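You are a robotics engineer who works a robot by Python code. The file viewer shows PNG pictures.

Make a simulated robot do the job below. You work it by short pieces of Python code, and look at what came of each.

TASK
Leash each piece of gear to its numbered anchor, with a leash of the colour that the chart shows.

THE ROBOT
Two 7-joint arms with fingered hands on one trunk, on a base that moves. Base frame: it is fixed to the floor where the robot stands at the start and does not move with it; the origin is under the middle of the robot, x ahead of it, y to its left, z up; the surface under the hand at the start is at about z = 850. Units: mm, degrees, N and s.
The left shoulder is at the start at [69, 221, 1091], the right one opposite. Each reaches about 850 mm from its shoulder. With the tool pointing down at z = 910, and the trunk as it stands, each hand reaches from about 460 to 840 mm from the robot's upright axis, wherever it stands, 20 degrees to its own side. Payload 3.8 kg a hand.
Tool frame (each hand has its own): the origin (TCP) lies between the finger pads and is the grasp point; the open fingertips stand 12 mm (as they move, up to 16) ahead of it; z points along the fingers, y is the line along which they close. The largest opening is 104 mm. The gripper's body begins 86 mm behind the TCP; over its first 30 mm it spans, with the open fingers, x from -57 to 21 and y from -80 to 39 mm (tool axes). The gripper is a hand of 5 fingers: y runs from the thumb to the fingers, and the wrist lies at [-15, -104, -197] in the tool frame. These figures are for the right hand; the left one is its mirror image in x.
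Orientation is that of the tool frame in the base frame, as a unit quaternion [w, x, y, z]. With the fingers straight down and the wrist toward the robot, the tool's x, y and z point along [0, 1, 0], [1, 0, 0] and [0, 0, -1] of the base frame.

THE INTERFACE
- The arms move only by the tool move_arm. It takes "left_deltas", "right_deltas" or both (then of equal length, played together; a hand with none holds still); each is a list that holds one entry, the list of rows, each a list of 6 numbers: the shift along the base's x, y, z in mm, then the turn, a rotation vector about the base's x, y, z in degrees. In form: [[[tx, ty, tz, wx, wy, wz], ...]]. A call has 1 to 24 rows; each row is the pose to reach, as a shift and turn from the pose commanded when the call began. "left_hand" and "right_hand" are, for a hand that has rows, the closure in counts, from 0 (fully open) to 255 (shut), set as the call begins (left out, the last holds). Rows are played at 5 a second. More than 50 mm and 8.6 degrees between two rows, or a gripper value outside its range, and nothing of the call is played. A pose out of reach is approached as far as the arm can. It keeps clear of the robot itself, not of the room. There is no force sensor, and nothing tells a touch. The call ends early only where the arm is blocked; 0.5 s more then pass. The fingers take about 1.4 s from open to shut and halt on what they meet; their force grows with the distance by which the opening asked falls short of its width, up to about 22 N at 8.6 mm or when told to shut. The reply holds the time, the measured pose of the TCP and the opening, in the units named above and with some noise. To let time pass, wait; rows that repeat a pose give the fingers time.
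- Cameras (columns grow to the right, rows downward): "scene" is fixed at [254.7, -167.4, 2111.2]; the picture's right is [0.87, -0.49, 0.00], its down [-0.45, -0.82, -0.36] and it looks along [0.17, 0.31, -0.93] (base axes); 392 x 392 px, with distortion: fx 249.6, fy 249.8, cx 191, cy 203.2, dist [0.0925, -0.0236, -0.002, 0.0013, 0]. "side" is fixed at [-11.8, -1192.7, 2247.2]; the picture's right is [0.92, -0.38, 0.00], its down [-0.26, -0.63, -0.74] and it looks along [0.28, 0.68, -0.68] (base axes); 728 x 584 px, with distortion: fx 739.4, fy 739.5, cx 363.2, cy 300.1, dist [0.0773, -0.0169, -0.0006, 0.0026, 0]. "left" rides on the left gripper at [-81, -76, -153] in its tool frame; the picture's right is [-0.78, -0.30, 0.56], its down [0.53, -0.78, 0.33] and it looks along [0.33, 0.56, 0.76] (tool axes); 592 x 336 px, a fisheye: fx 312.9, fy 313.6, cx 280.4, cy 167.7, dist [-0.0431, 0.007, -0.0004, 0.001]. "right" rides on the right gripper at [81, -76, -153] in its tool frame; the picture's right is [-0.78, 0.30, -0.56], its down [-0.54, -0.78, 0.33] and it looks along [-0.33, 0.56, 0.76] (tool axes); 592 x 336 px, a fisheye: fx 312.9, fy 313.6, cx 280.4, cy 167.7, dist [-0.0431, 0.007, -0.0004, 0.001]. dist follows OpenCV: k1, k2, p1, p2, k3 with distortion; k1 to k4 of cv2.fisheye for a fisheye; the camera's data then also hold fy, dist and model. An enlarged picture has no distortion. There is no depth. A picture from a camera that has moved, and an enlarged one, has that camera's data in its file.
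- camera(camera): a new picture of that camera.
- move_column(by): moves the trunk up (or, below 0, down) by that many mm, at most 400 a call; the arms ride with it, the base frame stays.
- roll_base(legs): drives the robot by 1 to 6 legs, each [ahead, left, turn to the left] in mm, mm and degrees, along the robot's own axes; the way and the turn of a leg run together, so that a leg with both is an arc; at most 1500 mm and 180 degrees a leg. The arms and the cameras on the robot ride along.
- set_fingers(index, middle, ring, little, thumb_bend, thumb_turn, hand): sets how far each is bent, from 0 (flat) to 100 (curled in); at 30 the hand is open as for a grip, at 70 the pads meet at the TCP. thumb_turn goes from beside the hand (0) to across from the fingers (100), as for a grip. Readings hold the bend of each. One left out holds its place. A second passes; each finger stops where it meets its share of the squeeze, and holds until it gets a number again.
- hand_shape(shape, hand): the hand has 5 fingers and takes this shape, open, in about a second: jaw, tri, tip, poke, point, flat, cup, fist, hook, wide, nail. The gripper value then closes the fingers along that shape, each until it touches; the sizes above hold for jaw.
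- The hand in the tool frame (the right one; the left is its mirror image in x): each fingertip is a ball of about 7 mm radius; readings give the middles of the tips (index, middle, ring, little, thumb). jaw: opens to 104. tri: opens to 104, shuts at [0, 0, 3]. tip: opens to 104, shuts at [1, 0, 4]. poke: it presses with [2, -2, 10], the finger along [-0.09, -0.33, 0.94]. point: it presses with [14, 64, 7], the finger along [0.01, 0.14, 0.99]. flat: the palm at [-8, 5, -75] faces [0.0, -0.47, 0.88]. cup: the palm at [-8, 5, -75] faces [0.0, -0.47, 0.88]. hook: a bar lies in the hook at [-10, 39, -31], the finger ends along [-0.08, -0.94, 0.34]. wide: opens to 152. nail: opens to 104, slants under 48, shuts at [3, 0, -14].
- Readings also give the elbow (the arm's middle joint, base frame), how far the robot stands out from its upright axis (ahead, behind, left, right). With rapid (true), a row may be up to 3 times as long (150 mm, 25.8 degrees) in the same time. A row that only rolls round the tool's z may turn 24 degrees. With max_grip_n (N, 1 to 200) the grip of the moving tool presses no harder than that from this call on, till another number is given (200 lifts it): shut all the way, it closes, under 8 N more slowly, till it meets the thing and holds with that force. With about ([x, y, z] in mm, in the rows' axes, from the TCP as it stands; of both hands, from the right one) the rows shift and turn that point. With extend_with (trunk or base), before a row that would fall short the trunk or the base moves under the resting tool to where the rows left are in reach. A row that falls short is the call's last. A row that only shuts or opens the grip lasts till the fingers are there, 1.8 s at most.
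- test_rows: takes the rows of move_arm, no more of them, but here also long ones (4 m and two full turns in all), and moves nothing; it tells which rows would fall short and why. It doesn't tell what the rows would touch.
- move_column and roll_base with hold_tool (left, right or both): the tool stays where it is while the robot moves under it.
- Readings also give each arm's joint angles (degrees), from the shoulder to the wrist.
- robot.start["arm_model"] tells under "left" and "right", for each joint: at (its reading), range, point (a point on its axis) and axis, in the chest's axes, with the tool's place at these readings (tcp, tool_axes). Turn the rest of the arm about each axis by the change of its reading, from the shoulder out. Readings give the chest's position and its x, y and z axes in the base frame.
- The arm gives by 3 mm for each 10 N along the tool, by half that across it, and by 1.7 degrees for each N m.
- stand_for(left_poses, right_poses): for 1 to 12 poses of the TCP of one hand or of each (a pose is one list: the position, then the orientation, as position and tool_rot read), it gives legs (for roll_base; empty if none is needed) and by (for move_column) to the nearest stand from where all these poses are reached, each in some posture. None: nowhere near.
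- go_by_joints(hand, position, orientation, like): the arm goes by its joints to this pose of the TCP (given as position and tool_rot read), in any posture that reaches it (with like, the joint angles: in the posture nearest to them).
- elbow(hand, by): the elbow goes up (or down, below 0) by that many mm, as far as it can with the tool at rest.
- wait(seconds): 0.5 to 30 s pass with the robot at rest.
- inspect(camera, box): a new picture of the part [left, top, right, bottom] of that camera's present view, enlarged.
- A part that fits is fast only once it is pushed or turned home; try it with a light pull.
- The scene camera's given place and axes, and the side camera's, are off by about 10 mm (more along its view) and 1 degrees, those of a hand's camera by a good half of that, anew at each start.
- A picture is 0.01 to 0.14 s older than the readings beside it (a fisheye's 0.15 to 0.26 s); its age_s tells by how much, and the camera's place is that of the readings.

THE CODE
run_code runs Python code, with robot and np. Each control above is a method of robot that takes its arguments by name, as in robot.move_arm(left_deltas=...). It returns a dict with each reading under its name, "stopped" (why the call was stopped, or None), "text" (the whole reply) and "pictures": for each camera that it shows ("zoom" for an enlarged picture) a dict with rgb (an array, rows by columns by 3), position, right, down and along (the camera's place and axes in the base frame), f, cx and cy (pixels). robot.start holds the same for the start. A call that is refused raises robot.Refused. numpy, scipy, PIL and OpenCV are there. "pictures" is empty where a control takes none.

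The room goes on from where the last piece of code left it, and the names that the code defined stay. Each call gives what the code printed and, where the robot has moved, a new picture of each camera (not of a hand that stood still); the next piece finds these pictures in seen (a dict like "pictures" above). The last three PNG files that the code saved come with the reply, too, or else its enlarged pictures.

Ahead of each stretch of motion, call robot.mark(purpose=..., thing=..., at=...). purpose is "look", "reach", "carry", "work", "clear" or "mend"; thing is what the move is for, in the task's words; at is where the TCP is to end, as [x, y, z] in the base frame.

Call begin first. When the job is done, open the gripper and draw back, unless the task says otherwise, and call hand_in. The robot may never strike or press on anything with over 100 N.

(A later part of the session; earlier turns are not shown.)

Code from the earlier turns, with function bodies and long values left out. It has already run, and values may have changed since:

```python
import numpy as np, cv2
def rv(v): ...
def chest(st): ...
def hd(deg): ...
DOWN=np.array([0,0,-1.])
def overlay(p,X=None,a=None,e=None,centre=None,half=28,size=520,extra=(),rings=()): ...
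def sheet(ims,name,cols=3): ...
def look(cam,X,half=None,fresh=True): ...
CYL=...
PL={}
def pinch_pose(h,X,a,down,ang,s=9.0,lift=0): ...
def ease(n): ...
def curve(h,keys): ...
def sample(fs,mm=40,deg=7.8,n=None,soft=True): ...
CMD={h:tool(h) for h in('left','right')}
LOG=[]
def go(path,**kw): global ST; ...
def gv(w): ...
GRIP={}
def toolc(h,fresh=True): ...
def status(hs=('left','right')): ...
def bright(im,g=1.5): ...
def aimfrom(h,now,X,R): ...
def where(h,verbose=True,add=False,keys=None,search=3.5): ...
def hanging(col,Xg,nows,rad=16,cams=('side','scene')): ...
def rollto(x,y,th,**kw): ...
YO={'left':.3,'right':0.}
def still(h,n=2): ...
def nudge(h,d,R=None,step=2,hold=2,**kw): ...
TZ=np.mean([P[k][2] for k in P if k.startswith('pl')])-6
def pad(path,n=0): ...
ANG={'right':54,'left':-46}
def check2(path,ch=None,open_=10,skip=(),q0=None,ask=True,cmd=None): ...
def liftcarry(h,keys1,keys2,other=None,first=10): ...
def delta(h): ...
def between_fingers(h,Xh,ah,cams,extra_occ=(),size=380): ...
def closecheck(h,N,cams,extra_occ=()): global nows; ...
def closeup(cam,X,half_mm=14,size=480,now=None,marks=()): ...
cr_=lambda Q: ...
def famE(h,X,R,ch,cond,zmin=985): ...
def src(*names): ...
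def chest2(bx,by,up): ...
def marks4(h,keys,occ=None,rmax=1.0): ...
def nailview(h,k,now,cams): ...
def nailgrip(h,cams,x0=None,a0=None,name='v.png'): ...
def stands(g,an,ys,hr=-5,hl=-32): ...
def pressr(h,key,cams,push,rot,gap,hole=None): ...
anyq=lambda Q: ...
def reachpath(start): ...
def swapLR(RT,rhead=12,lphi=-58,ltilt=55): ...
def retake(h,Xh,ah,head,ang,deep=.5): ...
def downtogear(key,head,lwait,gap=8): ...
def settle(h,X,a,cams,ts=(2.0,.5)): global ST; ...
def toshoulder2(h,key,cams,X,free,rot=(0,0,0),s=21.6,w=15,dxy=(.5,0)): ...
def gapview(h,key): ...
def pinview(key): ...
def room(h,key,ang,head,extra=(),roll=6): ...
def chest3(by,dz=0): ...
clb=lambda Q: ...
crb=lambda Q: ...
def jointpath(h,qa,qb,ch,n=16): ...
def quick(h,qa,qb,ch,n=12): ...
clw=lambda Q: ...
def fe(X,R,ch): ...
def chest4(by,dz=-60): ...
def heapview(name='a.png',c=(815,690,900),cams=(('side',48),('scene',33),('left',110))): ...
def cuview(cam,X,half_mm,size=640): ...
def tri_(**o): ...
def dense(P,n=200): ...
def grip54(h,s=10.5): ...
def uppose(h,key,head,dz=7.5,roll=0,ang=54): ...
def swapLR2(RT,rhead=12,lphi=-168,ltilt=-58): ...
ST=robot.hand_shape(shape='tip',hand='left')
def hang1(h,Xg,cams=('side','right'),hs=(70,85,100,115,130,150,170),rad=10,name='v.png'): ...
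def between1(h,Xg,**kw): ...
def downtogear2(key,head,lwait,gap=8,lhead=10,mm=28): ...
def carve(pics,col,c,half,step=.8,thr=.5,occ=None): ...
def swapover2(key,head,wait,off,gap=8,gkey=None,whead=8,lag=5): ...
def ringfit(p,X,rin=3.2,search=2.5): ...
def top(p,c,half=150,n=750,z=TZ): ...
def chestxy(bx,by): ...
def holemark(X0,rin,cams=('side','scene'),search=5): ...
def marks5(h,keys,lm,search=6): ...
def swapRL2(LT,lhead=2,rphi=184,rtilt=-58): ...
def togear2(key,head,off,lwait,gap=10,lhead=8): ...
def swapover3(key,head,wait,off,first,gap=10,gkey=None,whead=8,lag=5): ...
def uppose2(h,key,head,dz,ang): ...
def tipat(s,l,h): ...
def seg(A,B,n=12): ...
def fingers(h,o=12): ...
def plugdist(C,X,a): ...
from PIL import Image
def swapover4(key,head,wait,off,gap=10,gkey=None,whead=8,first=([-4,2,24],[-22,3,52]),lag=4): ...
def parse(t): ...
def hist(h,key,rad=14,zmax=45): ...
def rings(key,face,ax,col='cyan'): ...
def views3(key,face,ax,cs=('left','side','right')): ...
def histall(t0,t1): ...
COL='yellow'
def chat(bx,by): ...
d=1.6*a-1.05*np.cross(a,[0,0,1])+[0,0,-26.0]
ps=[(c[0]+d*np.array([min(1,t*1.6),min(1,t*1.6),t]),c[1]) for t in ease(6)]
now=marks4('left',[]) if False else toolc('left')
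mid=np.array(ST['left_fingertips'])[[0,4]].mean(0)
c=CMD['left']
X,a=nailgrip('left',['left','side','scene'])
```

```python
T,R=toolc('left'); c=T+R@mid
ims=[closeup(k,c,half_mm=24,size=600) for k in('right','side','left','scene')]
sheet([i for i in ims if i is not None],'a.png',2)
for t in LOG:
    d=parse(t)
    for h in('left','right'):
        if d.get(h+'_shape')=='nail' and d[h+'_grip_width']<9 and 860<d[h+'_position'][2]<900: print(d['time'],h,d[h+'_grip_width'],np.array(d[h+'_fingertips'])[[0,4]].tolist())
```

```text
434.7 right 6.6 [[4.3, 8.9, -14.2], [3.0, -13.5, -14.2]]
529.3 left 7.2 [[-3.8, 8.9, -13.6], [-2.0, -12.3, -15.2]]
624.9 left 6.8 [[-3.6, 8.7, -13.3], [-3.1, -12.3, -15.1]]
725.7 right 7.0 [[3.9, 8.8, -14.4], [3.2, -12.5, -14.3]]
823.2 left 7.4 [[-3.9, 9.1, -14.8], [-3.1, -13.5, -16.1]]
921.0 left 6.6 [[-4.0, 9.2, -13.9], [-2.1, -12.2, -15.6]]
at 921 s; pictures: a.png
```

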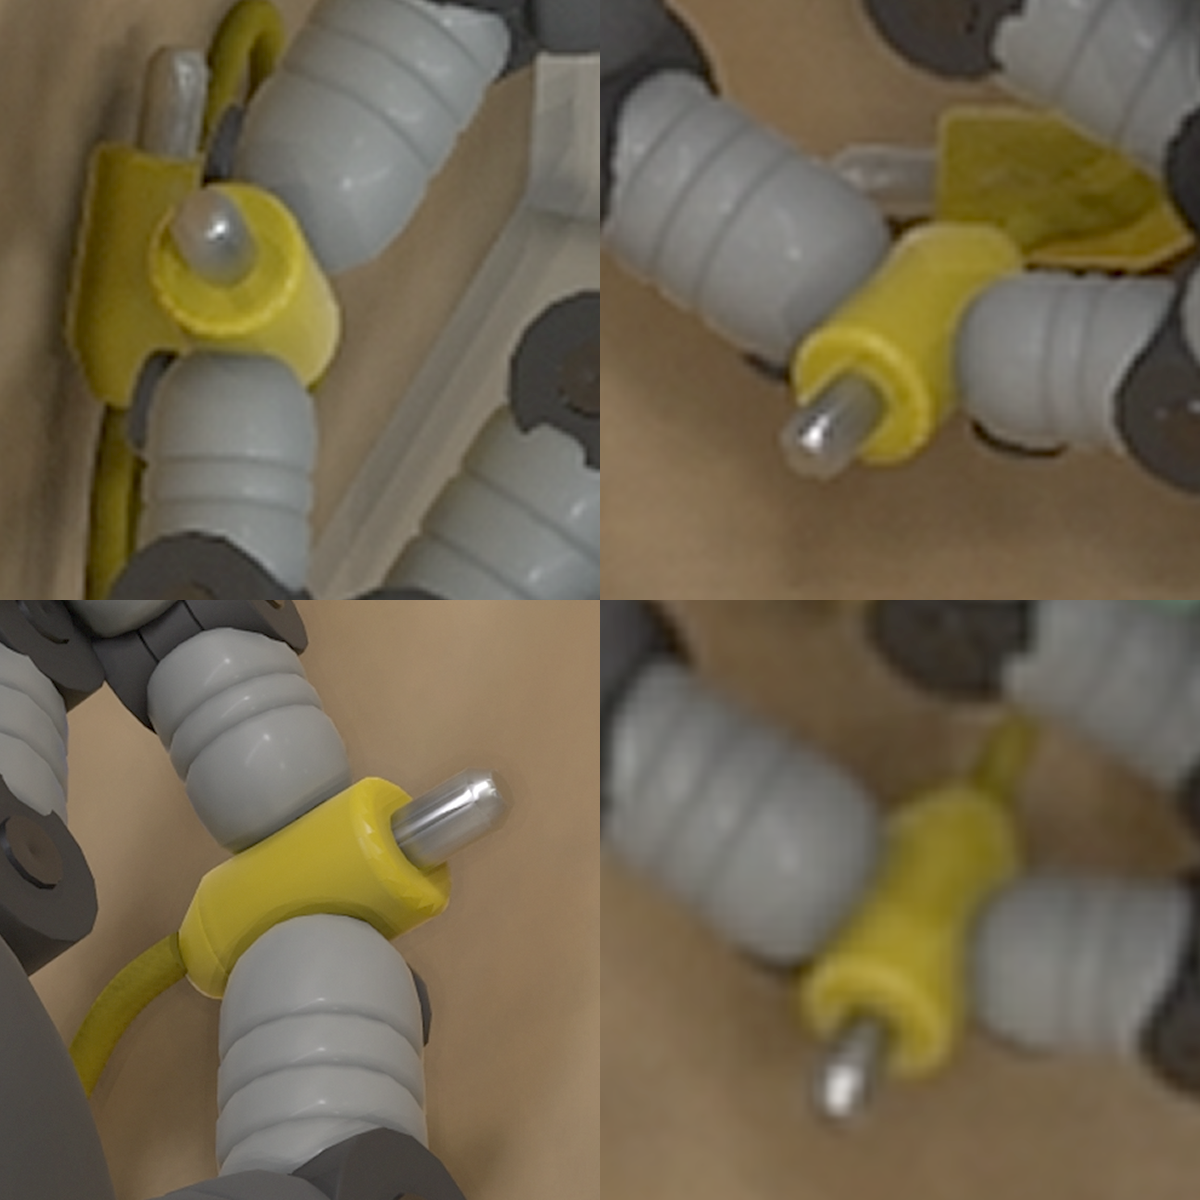

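```python
b=ST['robot x, y, heading']; endc=np.array([b[0]+586,b[1]+152,1230])
k1=[(0,*CMD['left'],-140),(.45,np.array([796,668,1000]),(-143,-14)),(1,np.array([782,664,1150]),(-150,-32))]
k2=[(.45,np.array([750,590,1218]),(-163,-42)),(1,endc,(-180,-48))]
pa,pb=liftcarry('left',k1,k2)
```

```text
10 14
left 24 rows; margin 14 at 12 err 0.0 step 4 end q [-20, 130, 81, 85, 126, -65, -64] elbow [338.0, 733.0, 1183.0] clear ((36.7, 'table', 'thumbIP'), 0) body 140
between arms ((205.4, 'indexPIP', 'litMCP'), 23)
robot: every row is in reach
at 921 s; pictures: scene, side
```

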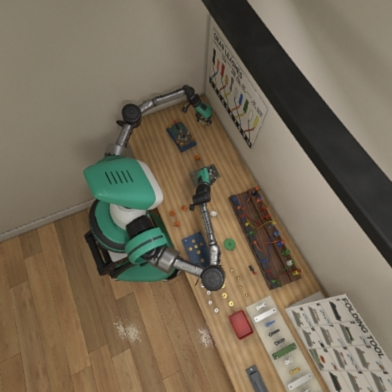

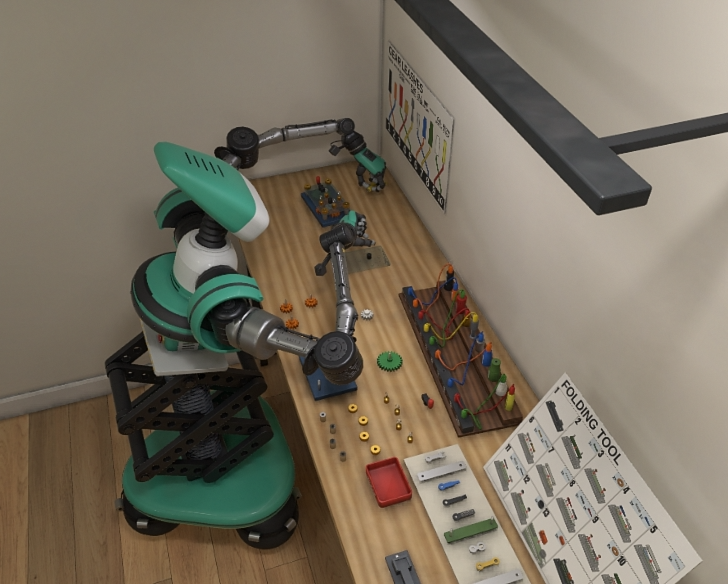

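```python
robot.mark(purpose='carry',thing='yellow leash',at=endc.round(1).tolist())
go({'left':pa['left']+pb['left']}); status()
T,R=toolc('left'); nows={}
Xh,ah,pics=hanging(COL,T+[5,0,-249],{},rad=25)
sheet([bright(overlay(p,Xh,ah,half=40,size=420)) for p in pics]+[closeup('side',T+[0,0,-10],half_mm=35,size=420)],'v.png',3)
```

```text
left cmd [ 687.6  464.3 1230. ] read off [ 0.8 -2.9 -0.1] [ 0.5  0.4 -0.4] cam off [-0.2 -0.3  0.2] [ 0.5  0.2 -0.3] w 6.6 q [-17, 132, 76, 84, 129, -64, -66] elbow [333, 731, 1195]
right cmd [624.6 279.5 990. ] read off [ 2.8 -2.1  3.3] [-0.5 -0.1 -0.8] cam off [ 2.4 -1.5  5.1] [-0.4  0.  -0.7] w 19.5 q [111, 57, -74, 130, 74, -48, -33] elbow [379, -141, 1038]
hanging [695.4 476.6 985. ] [ 0.008  0.108 -0.994] score 0.86 ['side', 'scene'] [51, 48] 0.21 [0.14 0.25 0.22 0.16 0.37]
at 928 s; pictures: scene, left, side, v.png
```

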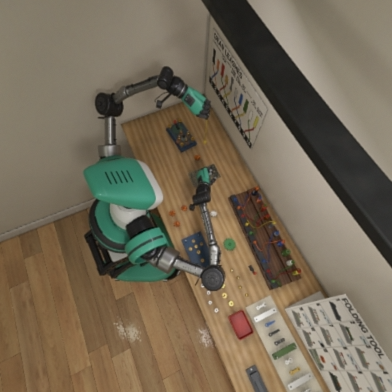

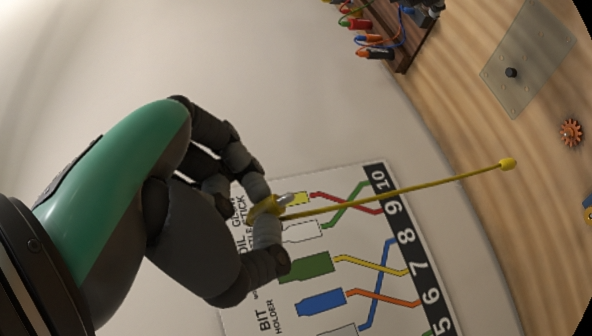

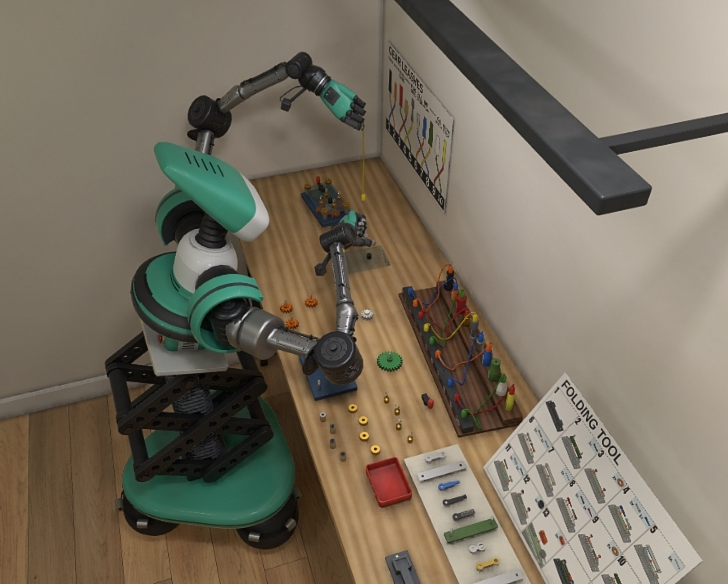

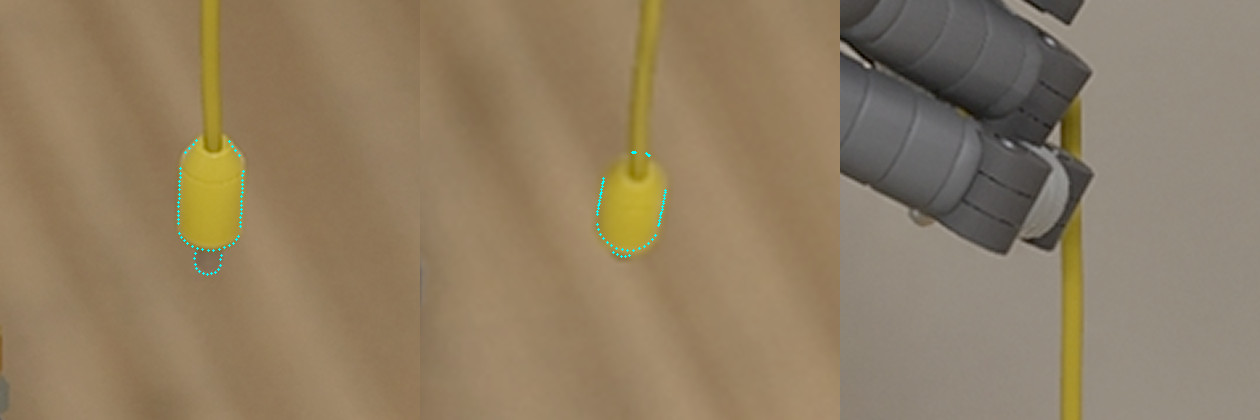

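```python
ch0=chest(ST); b0=np.array(ST['robot x, y, heading'])
def chat(bx,by):
    Rz=rv([0,0,-b0[2]]); return (Rz@(ch0[0]-[b0[0],b0[1],0])+[bx,by,0],Rz@ch0[1])
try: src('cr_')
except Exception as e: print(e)
for hdg in(-20,-14,-8,-4,0,4,8,14): print('A7',hdg,room('left','A7',54,hdg,roll=8))
for hdg in(-24,-16,-8,0,8): print('G8',hdg,room('right','G8',54,hdg,roll=8))
for by in(-240,-280,-320,-360):
    bx=71+.072*by; ch=chat(bx,by); print('base',round(bx),by)
    for hdg in(-12,-4,4): print('  A7',hdg,fe(*uppose('left','A7',hdg,dz=20,roll=6),ch))
    for hdg in(-12,-4): print('  G8',hdg,famE('right',*uppose('right','G8',hdg,dz=20,roll=6),ch,cr_))
```

```text
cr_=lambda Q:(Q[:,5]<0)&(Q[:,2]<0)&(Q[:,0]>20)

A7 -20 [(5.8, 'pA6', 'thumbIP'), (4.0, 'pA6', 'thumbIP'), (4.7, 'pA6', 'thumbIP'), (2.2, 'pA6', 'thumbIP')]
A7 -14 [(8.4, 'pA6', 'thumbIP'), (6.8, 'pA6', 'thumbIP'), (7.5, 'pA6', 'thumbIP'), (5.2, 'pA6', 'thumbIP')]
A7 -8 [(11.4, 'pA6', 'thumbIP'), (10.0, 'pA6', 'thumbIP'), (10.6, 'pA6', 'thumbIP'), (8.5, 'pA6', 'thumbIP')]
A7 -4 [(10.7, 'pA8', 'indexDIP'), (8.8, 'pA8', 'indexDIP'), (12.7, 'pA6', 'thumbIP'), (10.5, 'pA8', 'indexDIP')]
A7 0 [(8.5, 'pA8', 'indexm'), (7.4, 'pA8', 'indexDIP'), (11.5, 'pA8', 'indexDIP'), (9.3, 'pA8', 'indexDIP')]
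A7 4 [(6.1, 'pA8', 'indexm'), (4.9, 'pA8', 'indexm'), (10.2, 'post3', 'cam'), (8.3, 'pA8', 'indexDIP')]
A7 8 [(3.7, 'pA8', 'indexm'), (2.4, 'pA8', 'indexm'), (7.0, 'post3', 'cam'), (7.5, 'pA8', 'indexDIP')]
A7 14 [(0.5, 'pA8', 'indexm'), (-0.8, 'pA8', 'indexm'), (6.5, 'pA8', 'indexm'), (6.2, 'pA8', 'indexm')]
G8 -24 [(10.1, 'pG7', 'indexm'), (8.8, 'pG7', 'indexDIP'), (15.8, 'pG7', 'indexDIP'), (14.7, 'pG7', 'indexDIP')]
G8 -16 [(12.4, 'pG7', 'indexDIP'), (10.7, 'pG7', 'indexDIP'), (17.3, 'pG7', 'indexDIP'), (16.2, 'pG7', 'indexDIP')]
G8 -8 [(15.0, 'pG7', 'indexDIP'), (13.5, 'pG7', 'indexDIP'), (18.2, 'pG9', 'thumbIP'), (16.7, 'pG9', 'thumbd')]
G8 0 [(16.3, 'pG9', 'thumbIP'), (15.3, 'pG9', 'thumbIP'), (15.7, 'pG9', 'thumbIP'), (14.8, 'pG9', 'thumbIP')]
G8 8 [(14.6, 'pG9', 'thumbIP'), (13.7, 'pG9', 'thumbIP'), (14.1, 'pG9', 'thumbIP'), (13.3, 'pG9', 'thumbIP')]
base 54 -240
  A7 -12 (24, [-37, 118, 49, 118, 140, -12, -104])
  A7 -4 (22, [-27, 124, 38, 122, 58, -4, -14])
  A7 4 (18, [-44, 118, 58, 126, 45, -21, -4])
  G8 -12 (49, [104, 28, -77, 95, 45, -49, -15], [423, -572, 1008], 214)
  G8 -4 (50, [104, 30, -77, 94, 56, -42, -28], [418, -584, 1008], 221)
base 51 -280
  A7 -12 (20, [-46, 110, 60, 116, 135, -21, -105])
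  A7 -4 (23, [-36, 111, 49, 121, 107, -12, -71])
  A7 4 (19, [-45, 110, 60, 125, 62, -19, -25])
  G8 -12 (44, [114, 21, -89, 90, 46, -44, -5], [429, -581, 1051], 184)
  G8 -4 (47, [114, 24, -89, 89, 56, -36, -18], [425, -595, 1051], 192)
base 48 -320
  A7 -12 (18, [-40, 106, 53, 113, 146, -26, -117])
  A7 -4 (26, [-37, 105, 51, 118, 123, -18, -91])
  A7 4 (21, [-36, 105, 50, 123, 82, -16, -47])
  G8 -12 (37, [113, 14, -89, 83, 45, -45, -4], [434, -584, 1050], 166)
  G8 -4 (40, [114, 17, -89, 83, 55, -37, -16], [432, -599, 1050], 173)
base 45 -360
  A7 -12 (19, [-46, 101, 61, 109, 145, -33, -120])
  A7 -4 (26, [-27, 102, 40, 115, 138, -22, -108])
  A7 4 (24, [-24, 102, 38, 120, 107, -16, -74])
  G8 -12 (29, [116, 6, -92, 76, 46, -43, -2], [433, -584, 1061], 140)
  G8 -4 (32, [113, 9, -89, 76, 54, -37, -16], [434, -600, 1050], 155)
at 928 s; pictures: none, as the robot has not moved
```

```python
robot.mark(purpose='carry',thing='yellow leash to the monocular',at=[632,-198,1230])
rollto(46,-350,0); status()
nows={k:where(k,search=6) for k in('left','right')}
T,R=nows['left']
Xh,ah,pics=hanging(COL,T+[6,3,-246],nows,rad=25)
sheet([bright(overlay(p,Xh,ah,half=40,size=380)) for p in pics],'v.png',4)
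```

```text
base [52.7, -352.6, -0.3] stopped None
left cmd [ 637.9 -197.5 1230. ] read off [-3.8 -0.2  1.2] [ 0.4  0.4 -0.3] cam off [-2.6  2.6  0.6] [ 0.4  0.1 -0.2] w 6.6 q [-17, 132, 76, 84, 129, -64, -66] elbow [276, 69, 1192]
right cmd [ 575.9 -382.6  990. ] read off [-2.6 -0.8  4.5] [-0.5 -0.  -0.8] cam off [-1.3 -0.9  5.1] [-0.4  0.  -0.6] w 19.5 q [111, 57, -73, 130, 74, -48, -33] elbow [330, -802, 1038]
left located: off command [-3.5  2.1  0.4] [ 0.52  0.29 -0.26] | camera place moved by [-0.91 -1.01 -0.03  0.09  0.19 -0.03] | marks 2 [0.1  0.07]
right located: off command [-1.8 -0.8  4.8] [-0.43 -0.02 -0.72] | camera place moved by [-0.37 -0.19 -0.25 -0.03 -0.03 -0.12] | marks 1 [0.01]
hanging [ 638.2 -188.5  979.8] [ 0.024  0.104 -0.994] score 0.82 ['side', 'scene', 'left', 'right'] [51, 29, 49, 76] 0.66 [0.04 0.04 0.03 0.05 0.13]
at 935 s; pictures: scene, right, left, side, v.png
```

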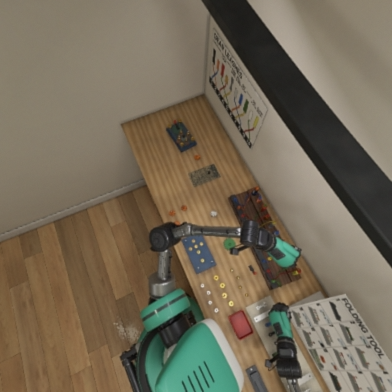

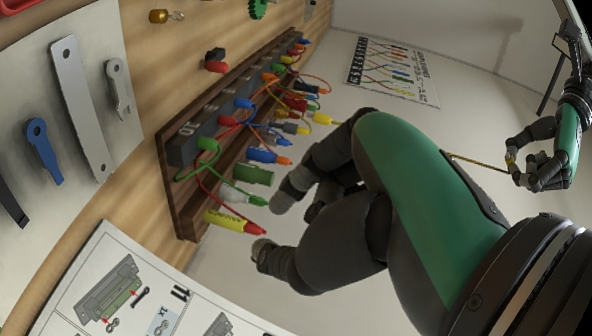

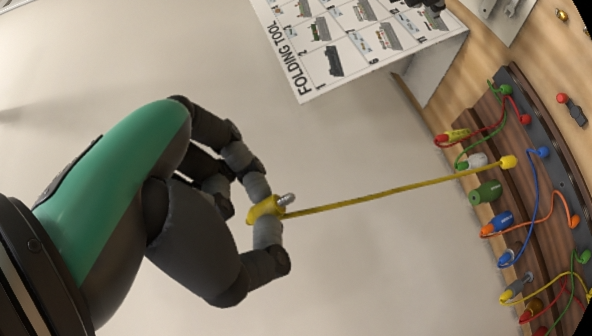

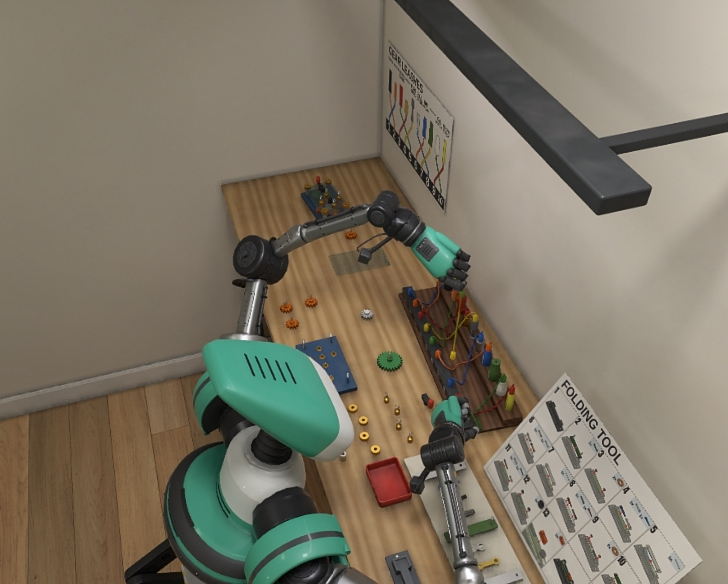

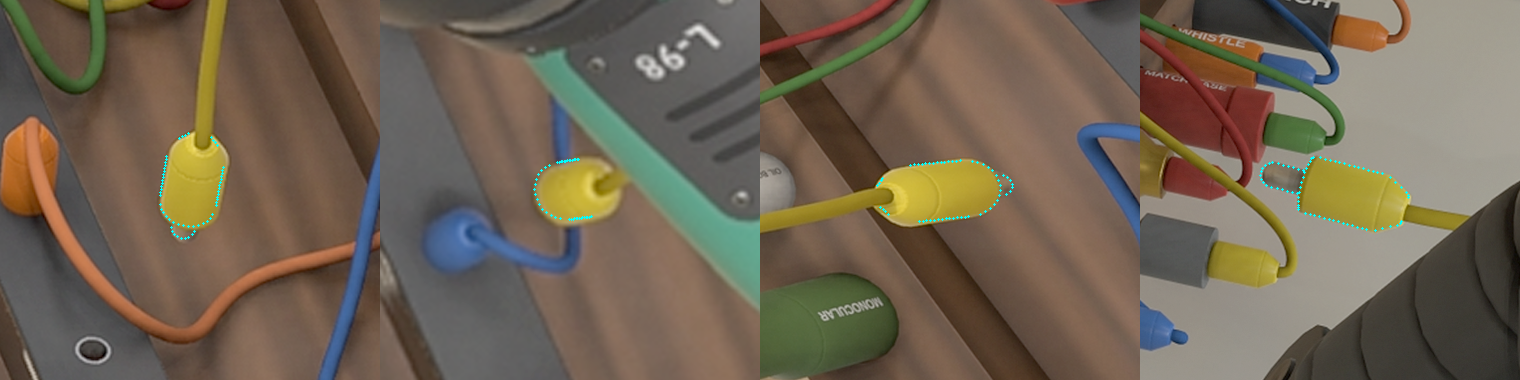

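```python
ANG['right']=54; YO['right']=1.3
m=Xh-10.5*ah; Xt,Rt=pinch_pose('right',m+10.5*DOWN-22*hd(8),DOWN,hd(8),54,s=10.5); Xt=Xt-Rt[:,1]*YO['right']; Xc,Rc=aimfrom('right',nows['right'],Xt,Rt)
R0=CMD['right'][0]
path=pad(sample({'right':curve('right',[(0,*CMD['right'],188),(.7,Xc-22*hd(8)+[0,-14,2],Rc),(1,Xc,Rc)])},mm=30),3)
check2(path,open_=14); print([round(np.linalg.norm(p[0]-m)) for p in path['right']])
robot.mark(purpose='reach',thing='yellow leash plug',at=(Xc+22*hd(8)).round(1).tolist())
go(path,right_hand=gv(27))
nows={k:where(k,search=5) for k in('left','right')}
Xh,ah,pics=hanging(COL,Xh,nows,rad=12)
sheet([bright(overlay(p,Xh,ah,half=40,size=380)) for p in pics],'v.png',4)
```

```text
right 11 rows; margin 15 at 0 err 0.0 step 6 end q [113, 18, -80, 103, 58, -50, -21] elbow [429.0, -639.0, 1051.0] clear ((85.9, 'pA9', 'thumbIP'), 7) body 104
between arms ((130.8, 'indexPIP', 'wrist'), 7)
robot: every row is in reach
[189, 162, 135, 108, 83, 60, 37, 23, 23, 23, 23]
left located: off command [-3.3  2.3  0.4] [ 0.46  0.29 -0.35] | camera place moved by [-0.44 -0.94  0.4   0.15  0.07 -0.02] | marks 2 [0.1  0.01]
right located: off command [-1.9 -0.4  2.9] [-0.63  0.   -0.8 ] | camera place moved by [-0.34  0.75  0.9   0.    0.01  0.01] | marks 2 [0.03 0.02]
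hanging [ 638.2 -193.1  979.5] [ 0.03   0.082 -0.996] score 0.64 ['side', 'scene', 'left', 'right'] [51, 17, 0, 49] 0.53 [0.08 0.07 0.06 0.11 0.15]
at 937 s; pictures: scene, right, side, v.png
```

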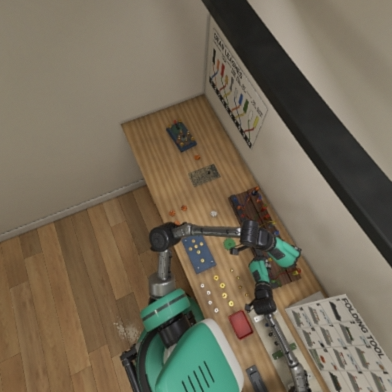

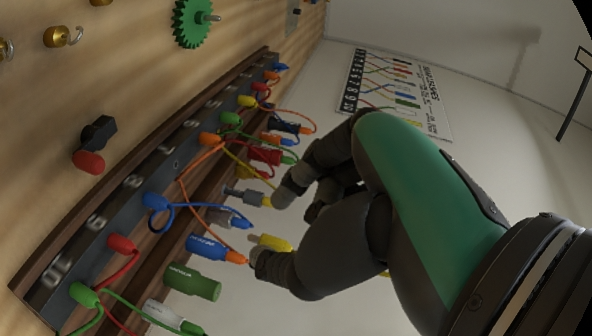

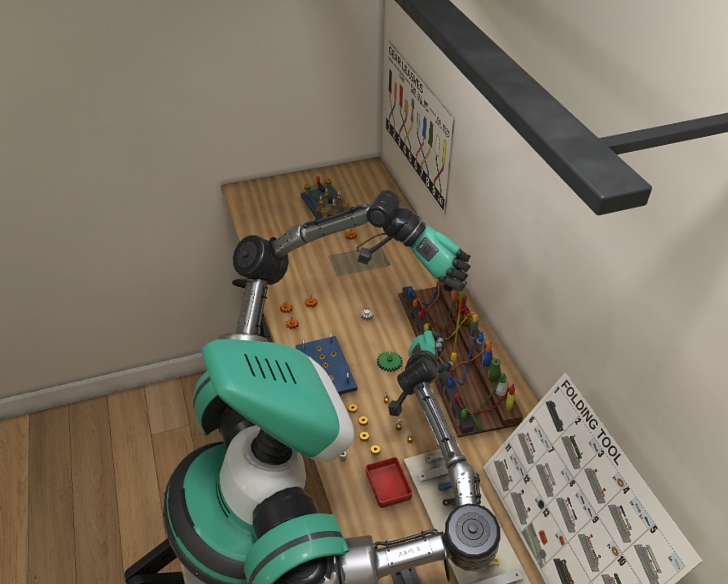

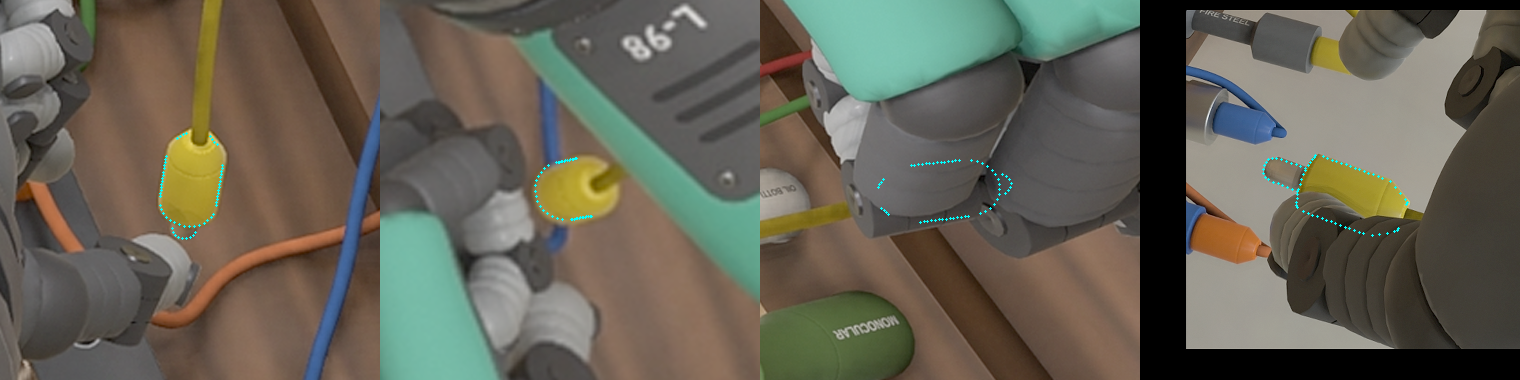

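```python
retake('right',Xh+[0,.8,0],ah,8,54,deep=-1.5)
nows={k:where(k,search=4,verbose=False) for k in('left','right')}
X,a,c,s=between_fingers('right',Xh,ah,['right','side','scene'])
```

```text
[ 638.1 -192.3  979.4] [ 0.029  0.077 -0.997] [74, 25, 8] 0.62 s 12.6 delta 1.2 side 0.5 base [1.1 0.7 0.1] angle 51.9 3.9
at 939 s; pictures: scene, right, side, v.png
```

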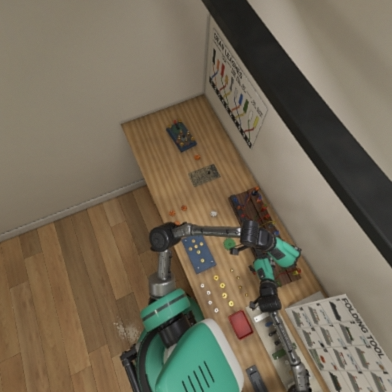

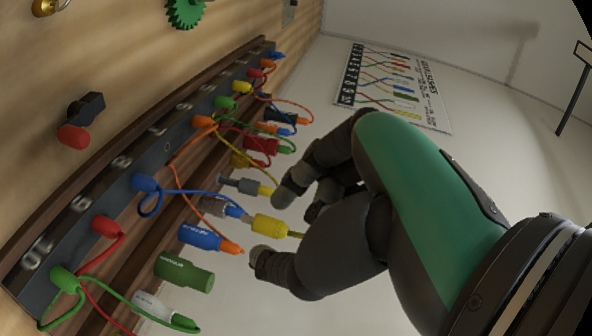

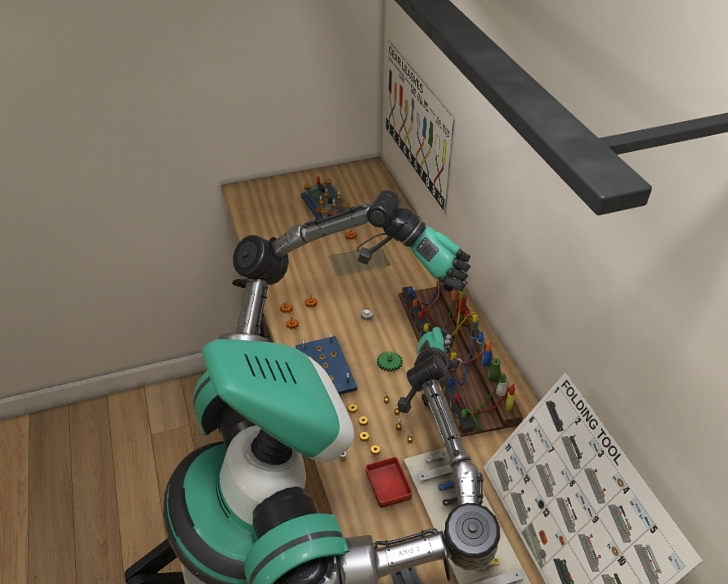

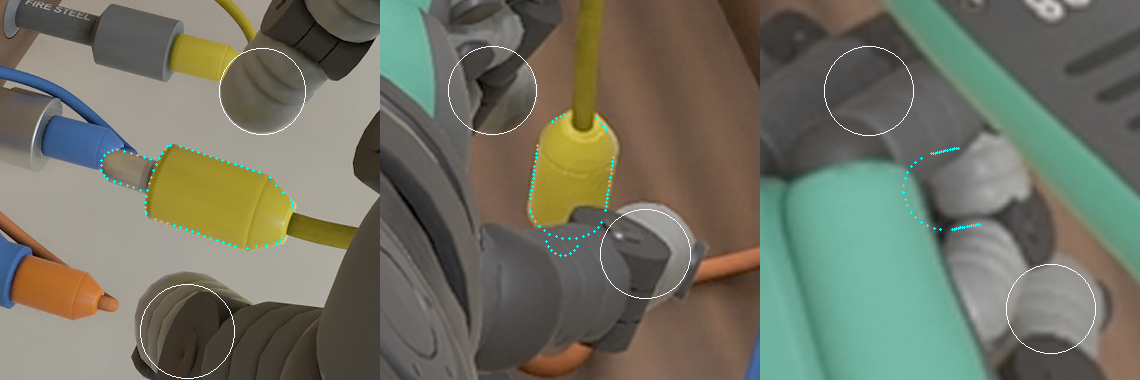

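```python
nudge('right',1.7*hd(8)-.7*hd(98)+[0,0,-2.4],hold=2)
GRIP['right']=(np.array([0,YO['right'],3.3])+10.2*GRIP['right'][1],GRIP['right'][1])
r=closecheck('right',6,['right','side']); print(delta('right'),ST['right_fingertips'][::4],ST['right_grip_width'],ST['left_grip_width'])
```

```text
right tips [[0.7, 10.3, 4.6], [-0.3, -12.7, 3.4]] apart 23.0 w 9.2
right plug: face [8.99 0.51 8.2 ] s 9.5 axis at [1.3 0.7 2.6] angle 53.8 skew -1.0 | n [65, 25] rms 0.82 sd [0.1  0.08 0.05] bias [ 0.   -0.06]
delta -1.3
-1.3 [[0.7, 10.3, 4.6], [-0.3, -12.7, 3.4]] 9.2 6.0
at 941 s; pictures: scene, right, side, v.png
```

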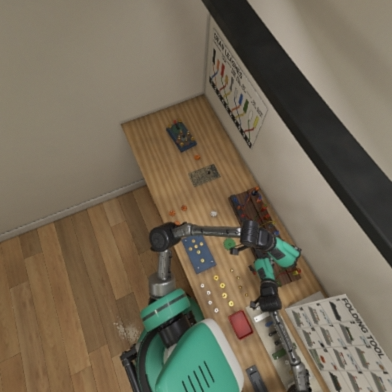

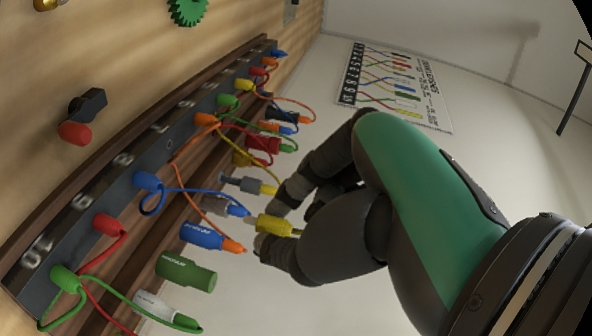

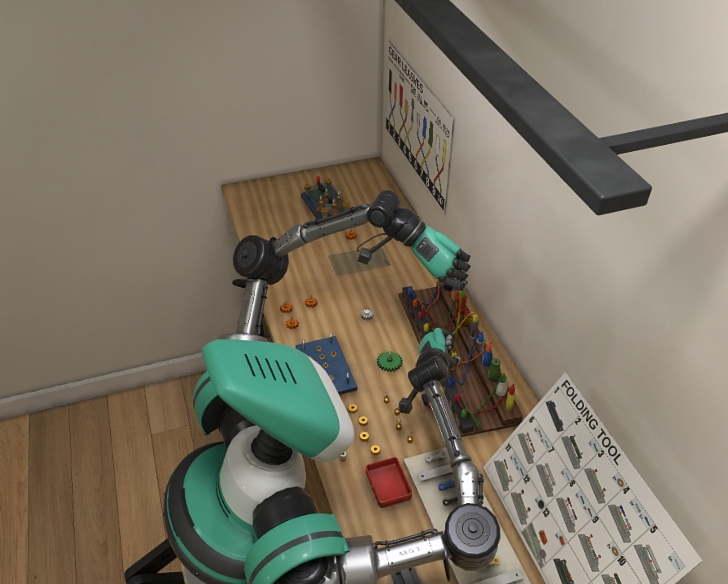

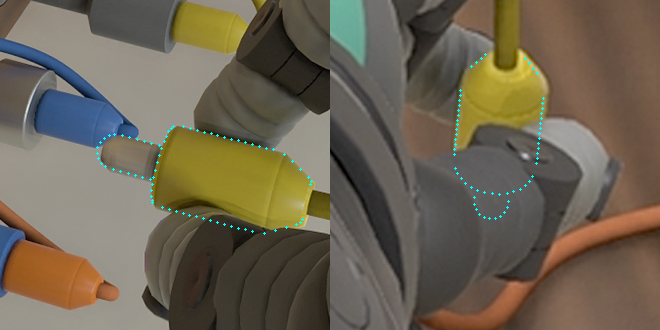

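```python
X,a=nailgrip('left',['left','right','side']); print(GRIP['left'],ST['left_fingertips'][::4])
b=ST['robot x, y, heading']
path,want=swapLR2(np.array([636,b[1]+150,1218.])); print(want,path['left'][-1][0])
```

```text
nail grip: s 9.2 axis off the tips [-0.1  1.5  2. ] dir [-1.   -0.03 -0.02] [49, 1, 6] 0.59 apart 22.4
(array([-12.04303169,  -0.48081872, -11.73853792]), array([-0.99931829, -0.02799398, -0.02406829])) [[-2.7, 9.5, -12.3], [-2.8, -12.9, -14.7]]
left 16 rows; margin 17 at 0 err 0.0 step 19 end q [-29, 115, 57, 126, 62, -32, -17] elbow [264.0, 123.0, 1109.0] clear ((75.0, 'pA9', 'indexm'), 13) body 153
right 16 rows; margin 30 at 14 err 0.0 step 5 end q [133, 7, -64, 69, 89, -64, -50] elbow [405.0, -583.0, 1156.0] clear ((83.2, 'pA9', 'thumbIP'), 0) body 84
between arms ((69.4, 'MCPs', 'indextip'), 8)
robot: every row is in reach
[238, 226, 212, 191, 172, 162, 161, 161, 168, 184, 205, 221, 233, 238, 238, 238]
[ 645.85278853 -196.28287347  994.43432815] [ 653.74054198 -197.52641228  980.69884222]
at 941 s; pictures: scene, side, v.png
```

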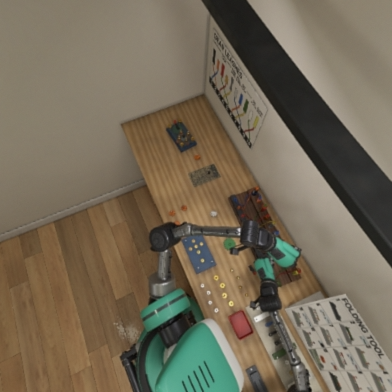

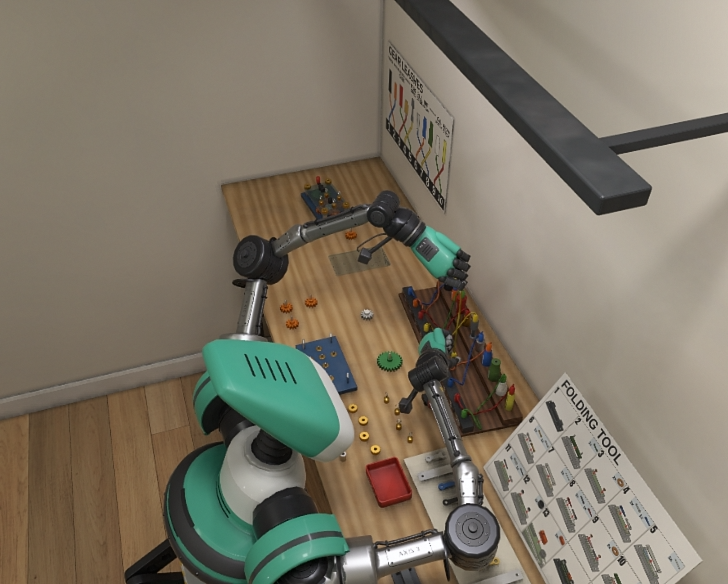

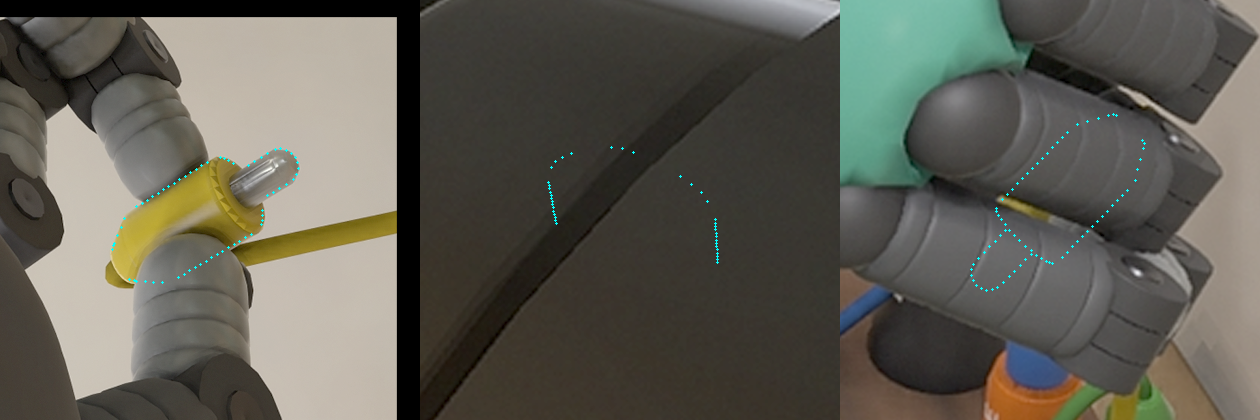

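```python
robot.mark(purpose='carry',thing='yellow leash',at=path['right'][-1][0].round(1).tolist())
go(path); status()
nows={k:where(k,search=5) for k in('left','right')}
T,R=nows['left']; x,a=GRIP['left']; back=T+R@(x-21*a); Tr,Rr=nows['right']; xr,ar=GRIP['right']; print('left plug back',back.round(1),'right plug back',(Tr+Rr@(xr-21*ar)).round(1))
r=robot.inspect(camera='side',box=[380,220,560,400]); a1=bright(Image.fromarray(r['pictures']['zoom']['rgb']))
sheet([a1.resize((600,600)),closeup('left',T,half_mm=45,size=600,now=nows['left']),closeup('right',Tr,half_mm=45,size=600,now=nows['right'])],'a.png',3)
```

```text
left cmd [ 653.7 -197.5  980.7] read off [-2.2 -1.1  1.9] [ 0.1  0.1 -0.1] cam off [-3.1  2.9  1.4] [ 0.2  0.1 -0.2] w 6.0 q [-27, 114, 56, 126, 64, -33, -18] elbow [264, 123, 1114]
right cmd [ 636.  -202.4 1218. ] read off [-3.8  0.1  6.1] [-0.6  0.  -0.7] cam off [-3.9  1.1  6.1] [-0.5 -0.1 -0.6] w 0.3 q [134, 6, -65, 68, 89, -65, -49] elbow [403, -582, 1162]
left located: off command [-3.4  3.   0.8] [ 0.27  0.15 -0.15] | camera place moved by [-0.49  0.06 -0.07  0.07  0.02  0.  ] | marks 2 [0.14 0.03]
right located: off command [-3.9  0.9  5.9] [-0.46  0.02 -0.61] | camera place moved by [-0.23 -0.18  0.06 -0.01  0.07 -0.03] | marks 1 [0.04]
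left plug back [ 645.7 -195.7  995. ] right plug back [ 633.2 -200.3 1232.8]
at 946 s; pictures: scene, right, left, side, a.png
```

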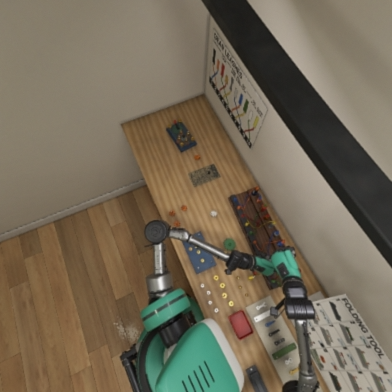

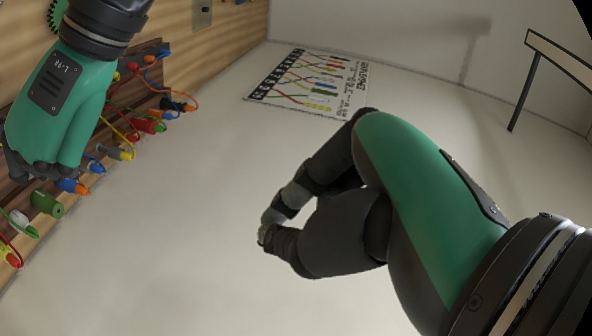

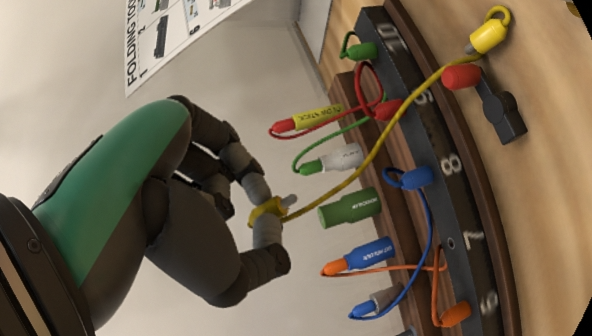

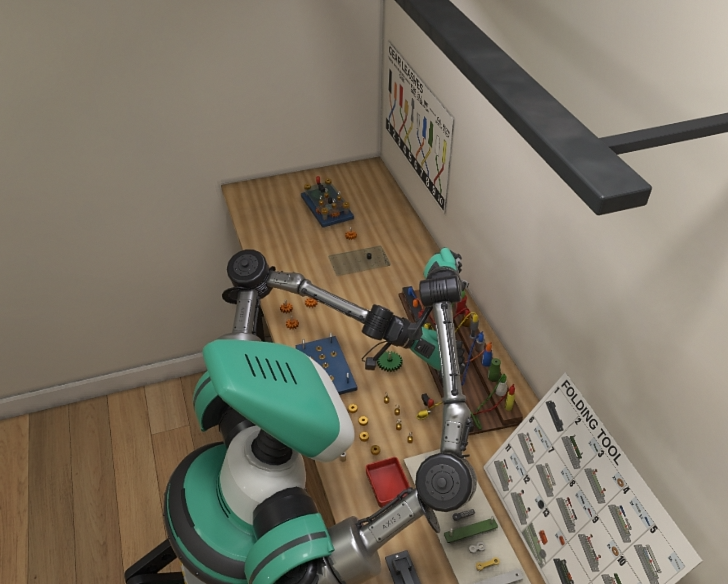

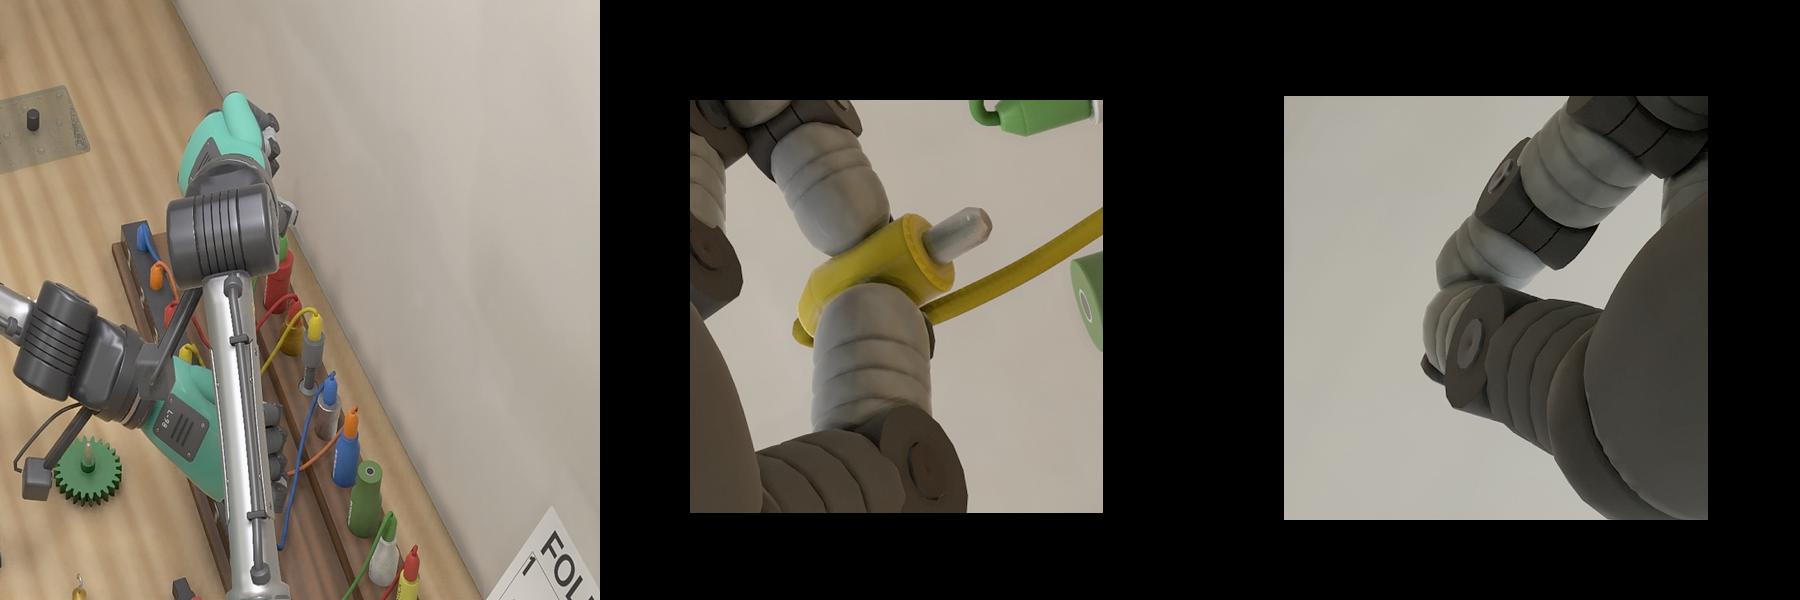

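```python
c=np.array([580,-235,TZ])
ims=[]
for cam in('side','scene'):
    p=look(cam,c+[0,0,10]); ims.append(bright(Image.fromarray(p['rgb'])).resize((640,int(640*p['rgb'].shape[0]/p['rgb'].shape[1]))))
r=robot.inspect(camera='left',box=[400,0,560,160]); ims.append(bright(Image.fromarray(r['pictures']['zoom']['rgb'])).resize((640,640)))
r=robot.inspect(camera='left',box=[250,0,560,310]); ims.append(bright(Image.fromarray(r['pictures']['zoom']['rgb'])).resize((640,640)))
sheet(ims,'a.png',2); print(CYL['crank'],CYL['crankb'],CYL['hook1'],CYL['hook2'],CYL['hook3'],CYL['hook4'])
print(LOG[-1][:1500])
```

```text
(578, -217, 8, 880) (580, -195, 16, 866) (490, -152, 7, 880) (497, -196, 7, 880) (483, -237, 7, 880) (491, -280, 7, 880)
time: 945.5
left_position: [651.5, -198.6, 982.6]
left_tool_rot: [-0.051, 0.87, 0.09, 0.481]
left_grip_width: 6.0
left_shape: nail
left_bend: [75.0, 100.0, 100.0, 100.0, 50.0, 100.0]
left_fingertips: [[-4.5, 9.2, -13.1], [9.1, -3.0, -58.0], [24.5, -4.7, -65.2], [36.6, -6.2, -70.3], [-2.8, -12.9, -14.7]]
left_joint angles: [-26.7, 114.5, 55.9, 125.9, 64.4, -32.7, -18.3]
left_elbow: [264.4, 122.7, 1113.6]
right_position: [632.2, -202.3, 1224.1]
right_tool_rot: [0.451, -0.09, 0.887, 0.04]
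right_grip_width: 0.3
right_shape: tip
right_bend: [70.0, 99.0, 100.0, 100.0, 70.0, 100.0]
right_fingertips: [[2.0, 3.7, 3.6], [-7.7, -3.8, -57.1], [-24.7, -5.8, -63.7], [-36.3, -7.3, -70.4], [0.1, -6.2, 3.0]]
right_joint angles: [134.3, 6.3, -64.7, 68.5, 89.4, -65.2, -49.1]
right_elbow: [402.6, -581.7, 1161.8]
left joints allow a turn about the tool's z of: [110.0, -120.0]
right joints allow a turn about the tool's z of: [160.0, -40.0]
trunk travel left (down, up): [-115.0, 342.0]
robot x, y, heading: [52.8, -352.4, -0.3]
stands out: [603.0, 390.0, 551.0, 321.0]
chest position: [110.1, -353.0, 1029.2]
chest axes: [[0.9535, -0.0052, -0.3014], [0.0054, 1.0, -0.0001], [0.3014, -0.0015, 0.9535]]
at 946 s; pictures: a.png
```

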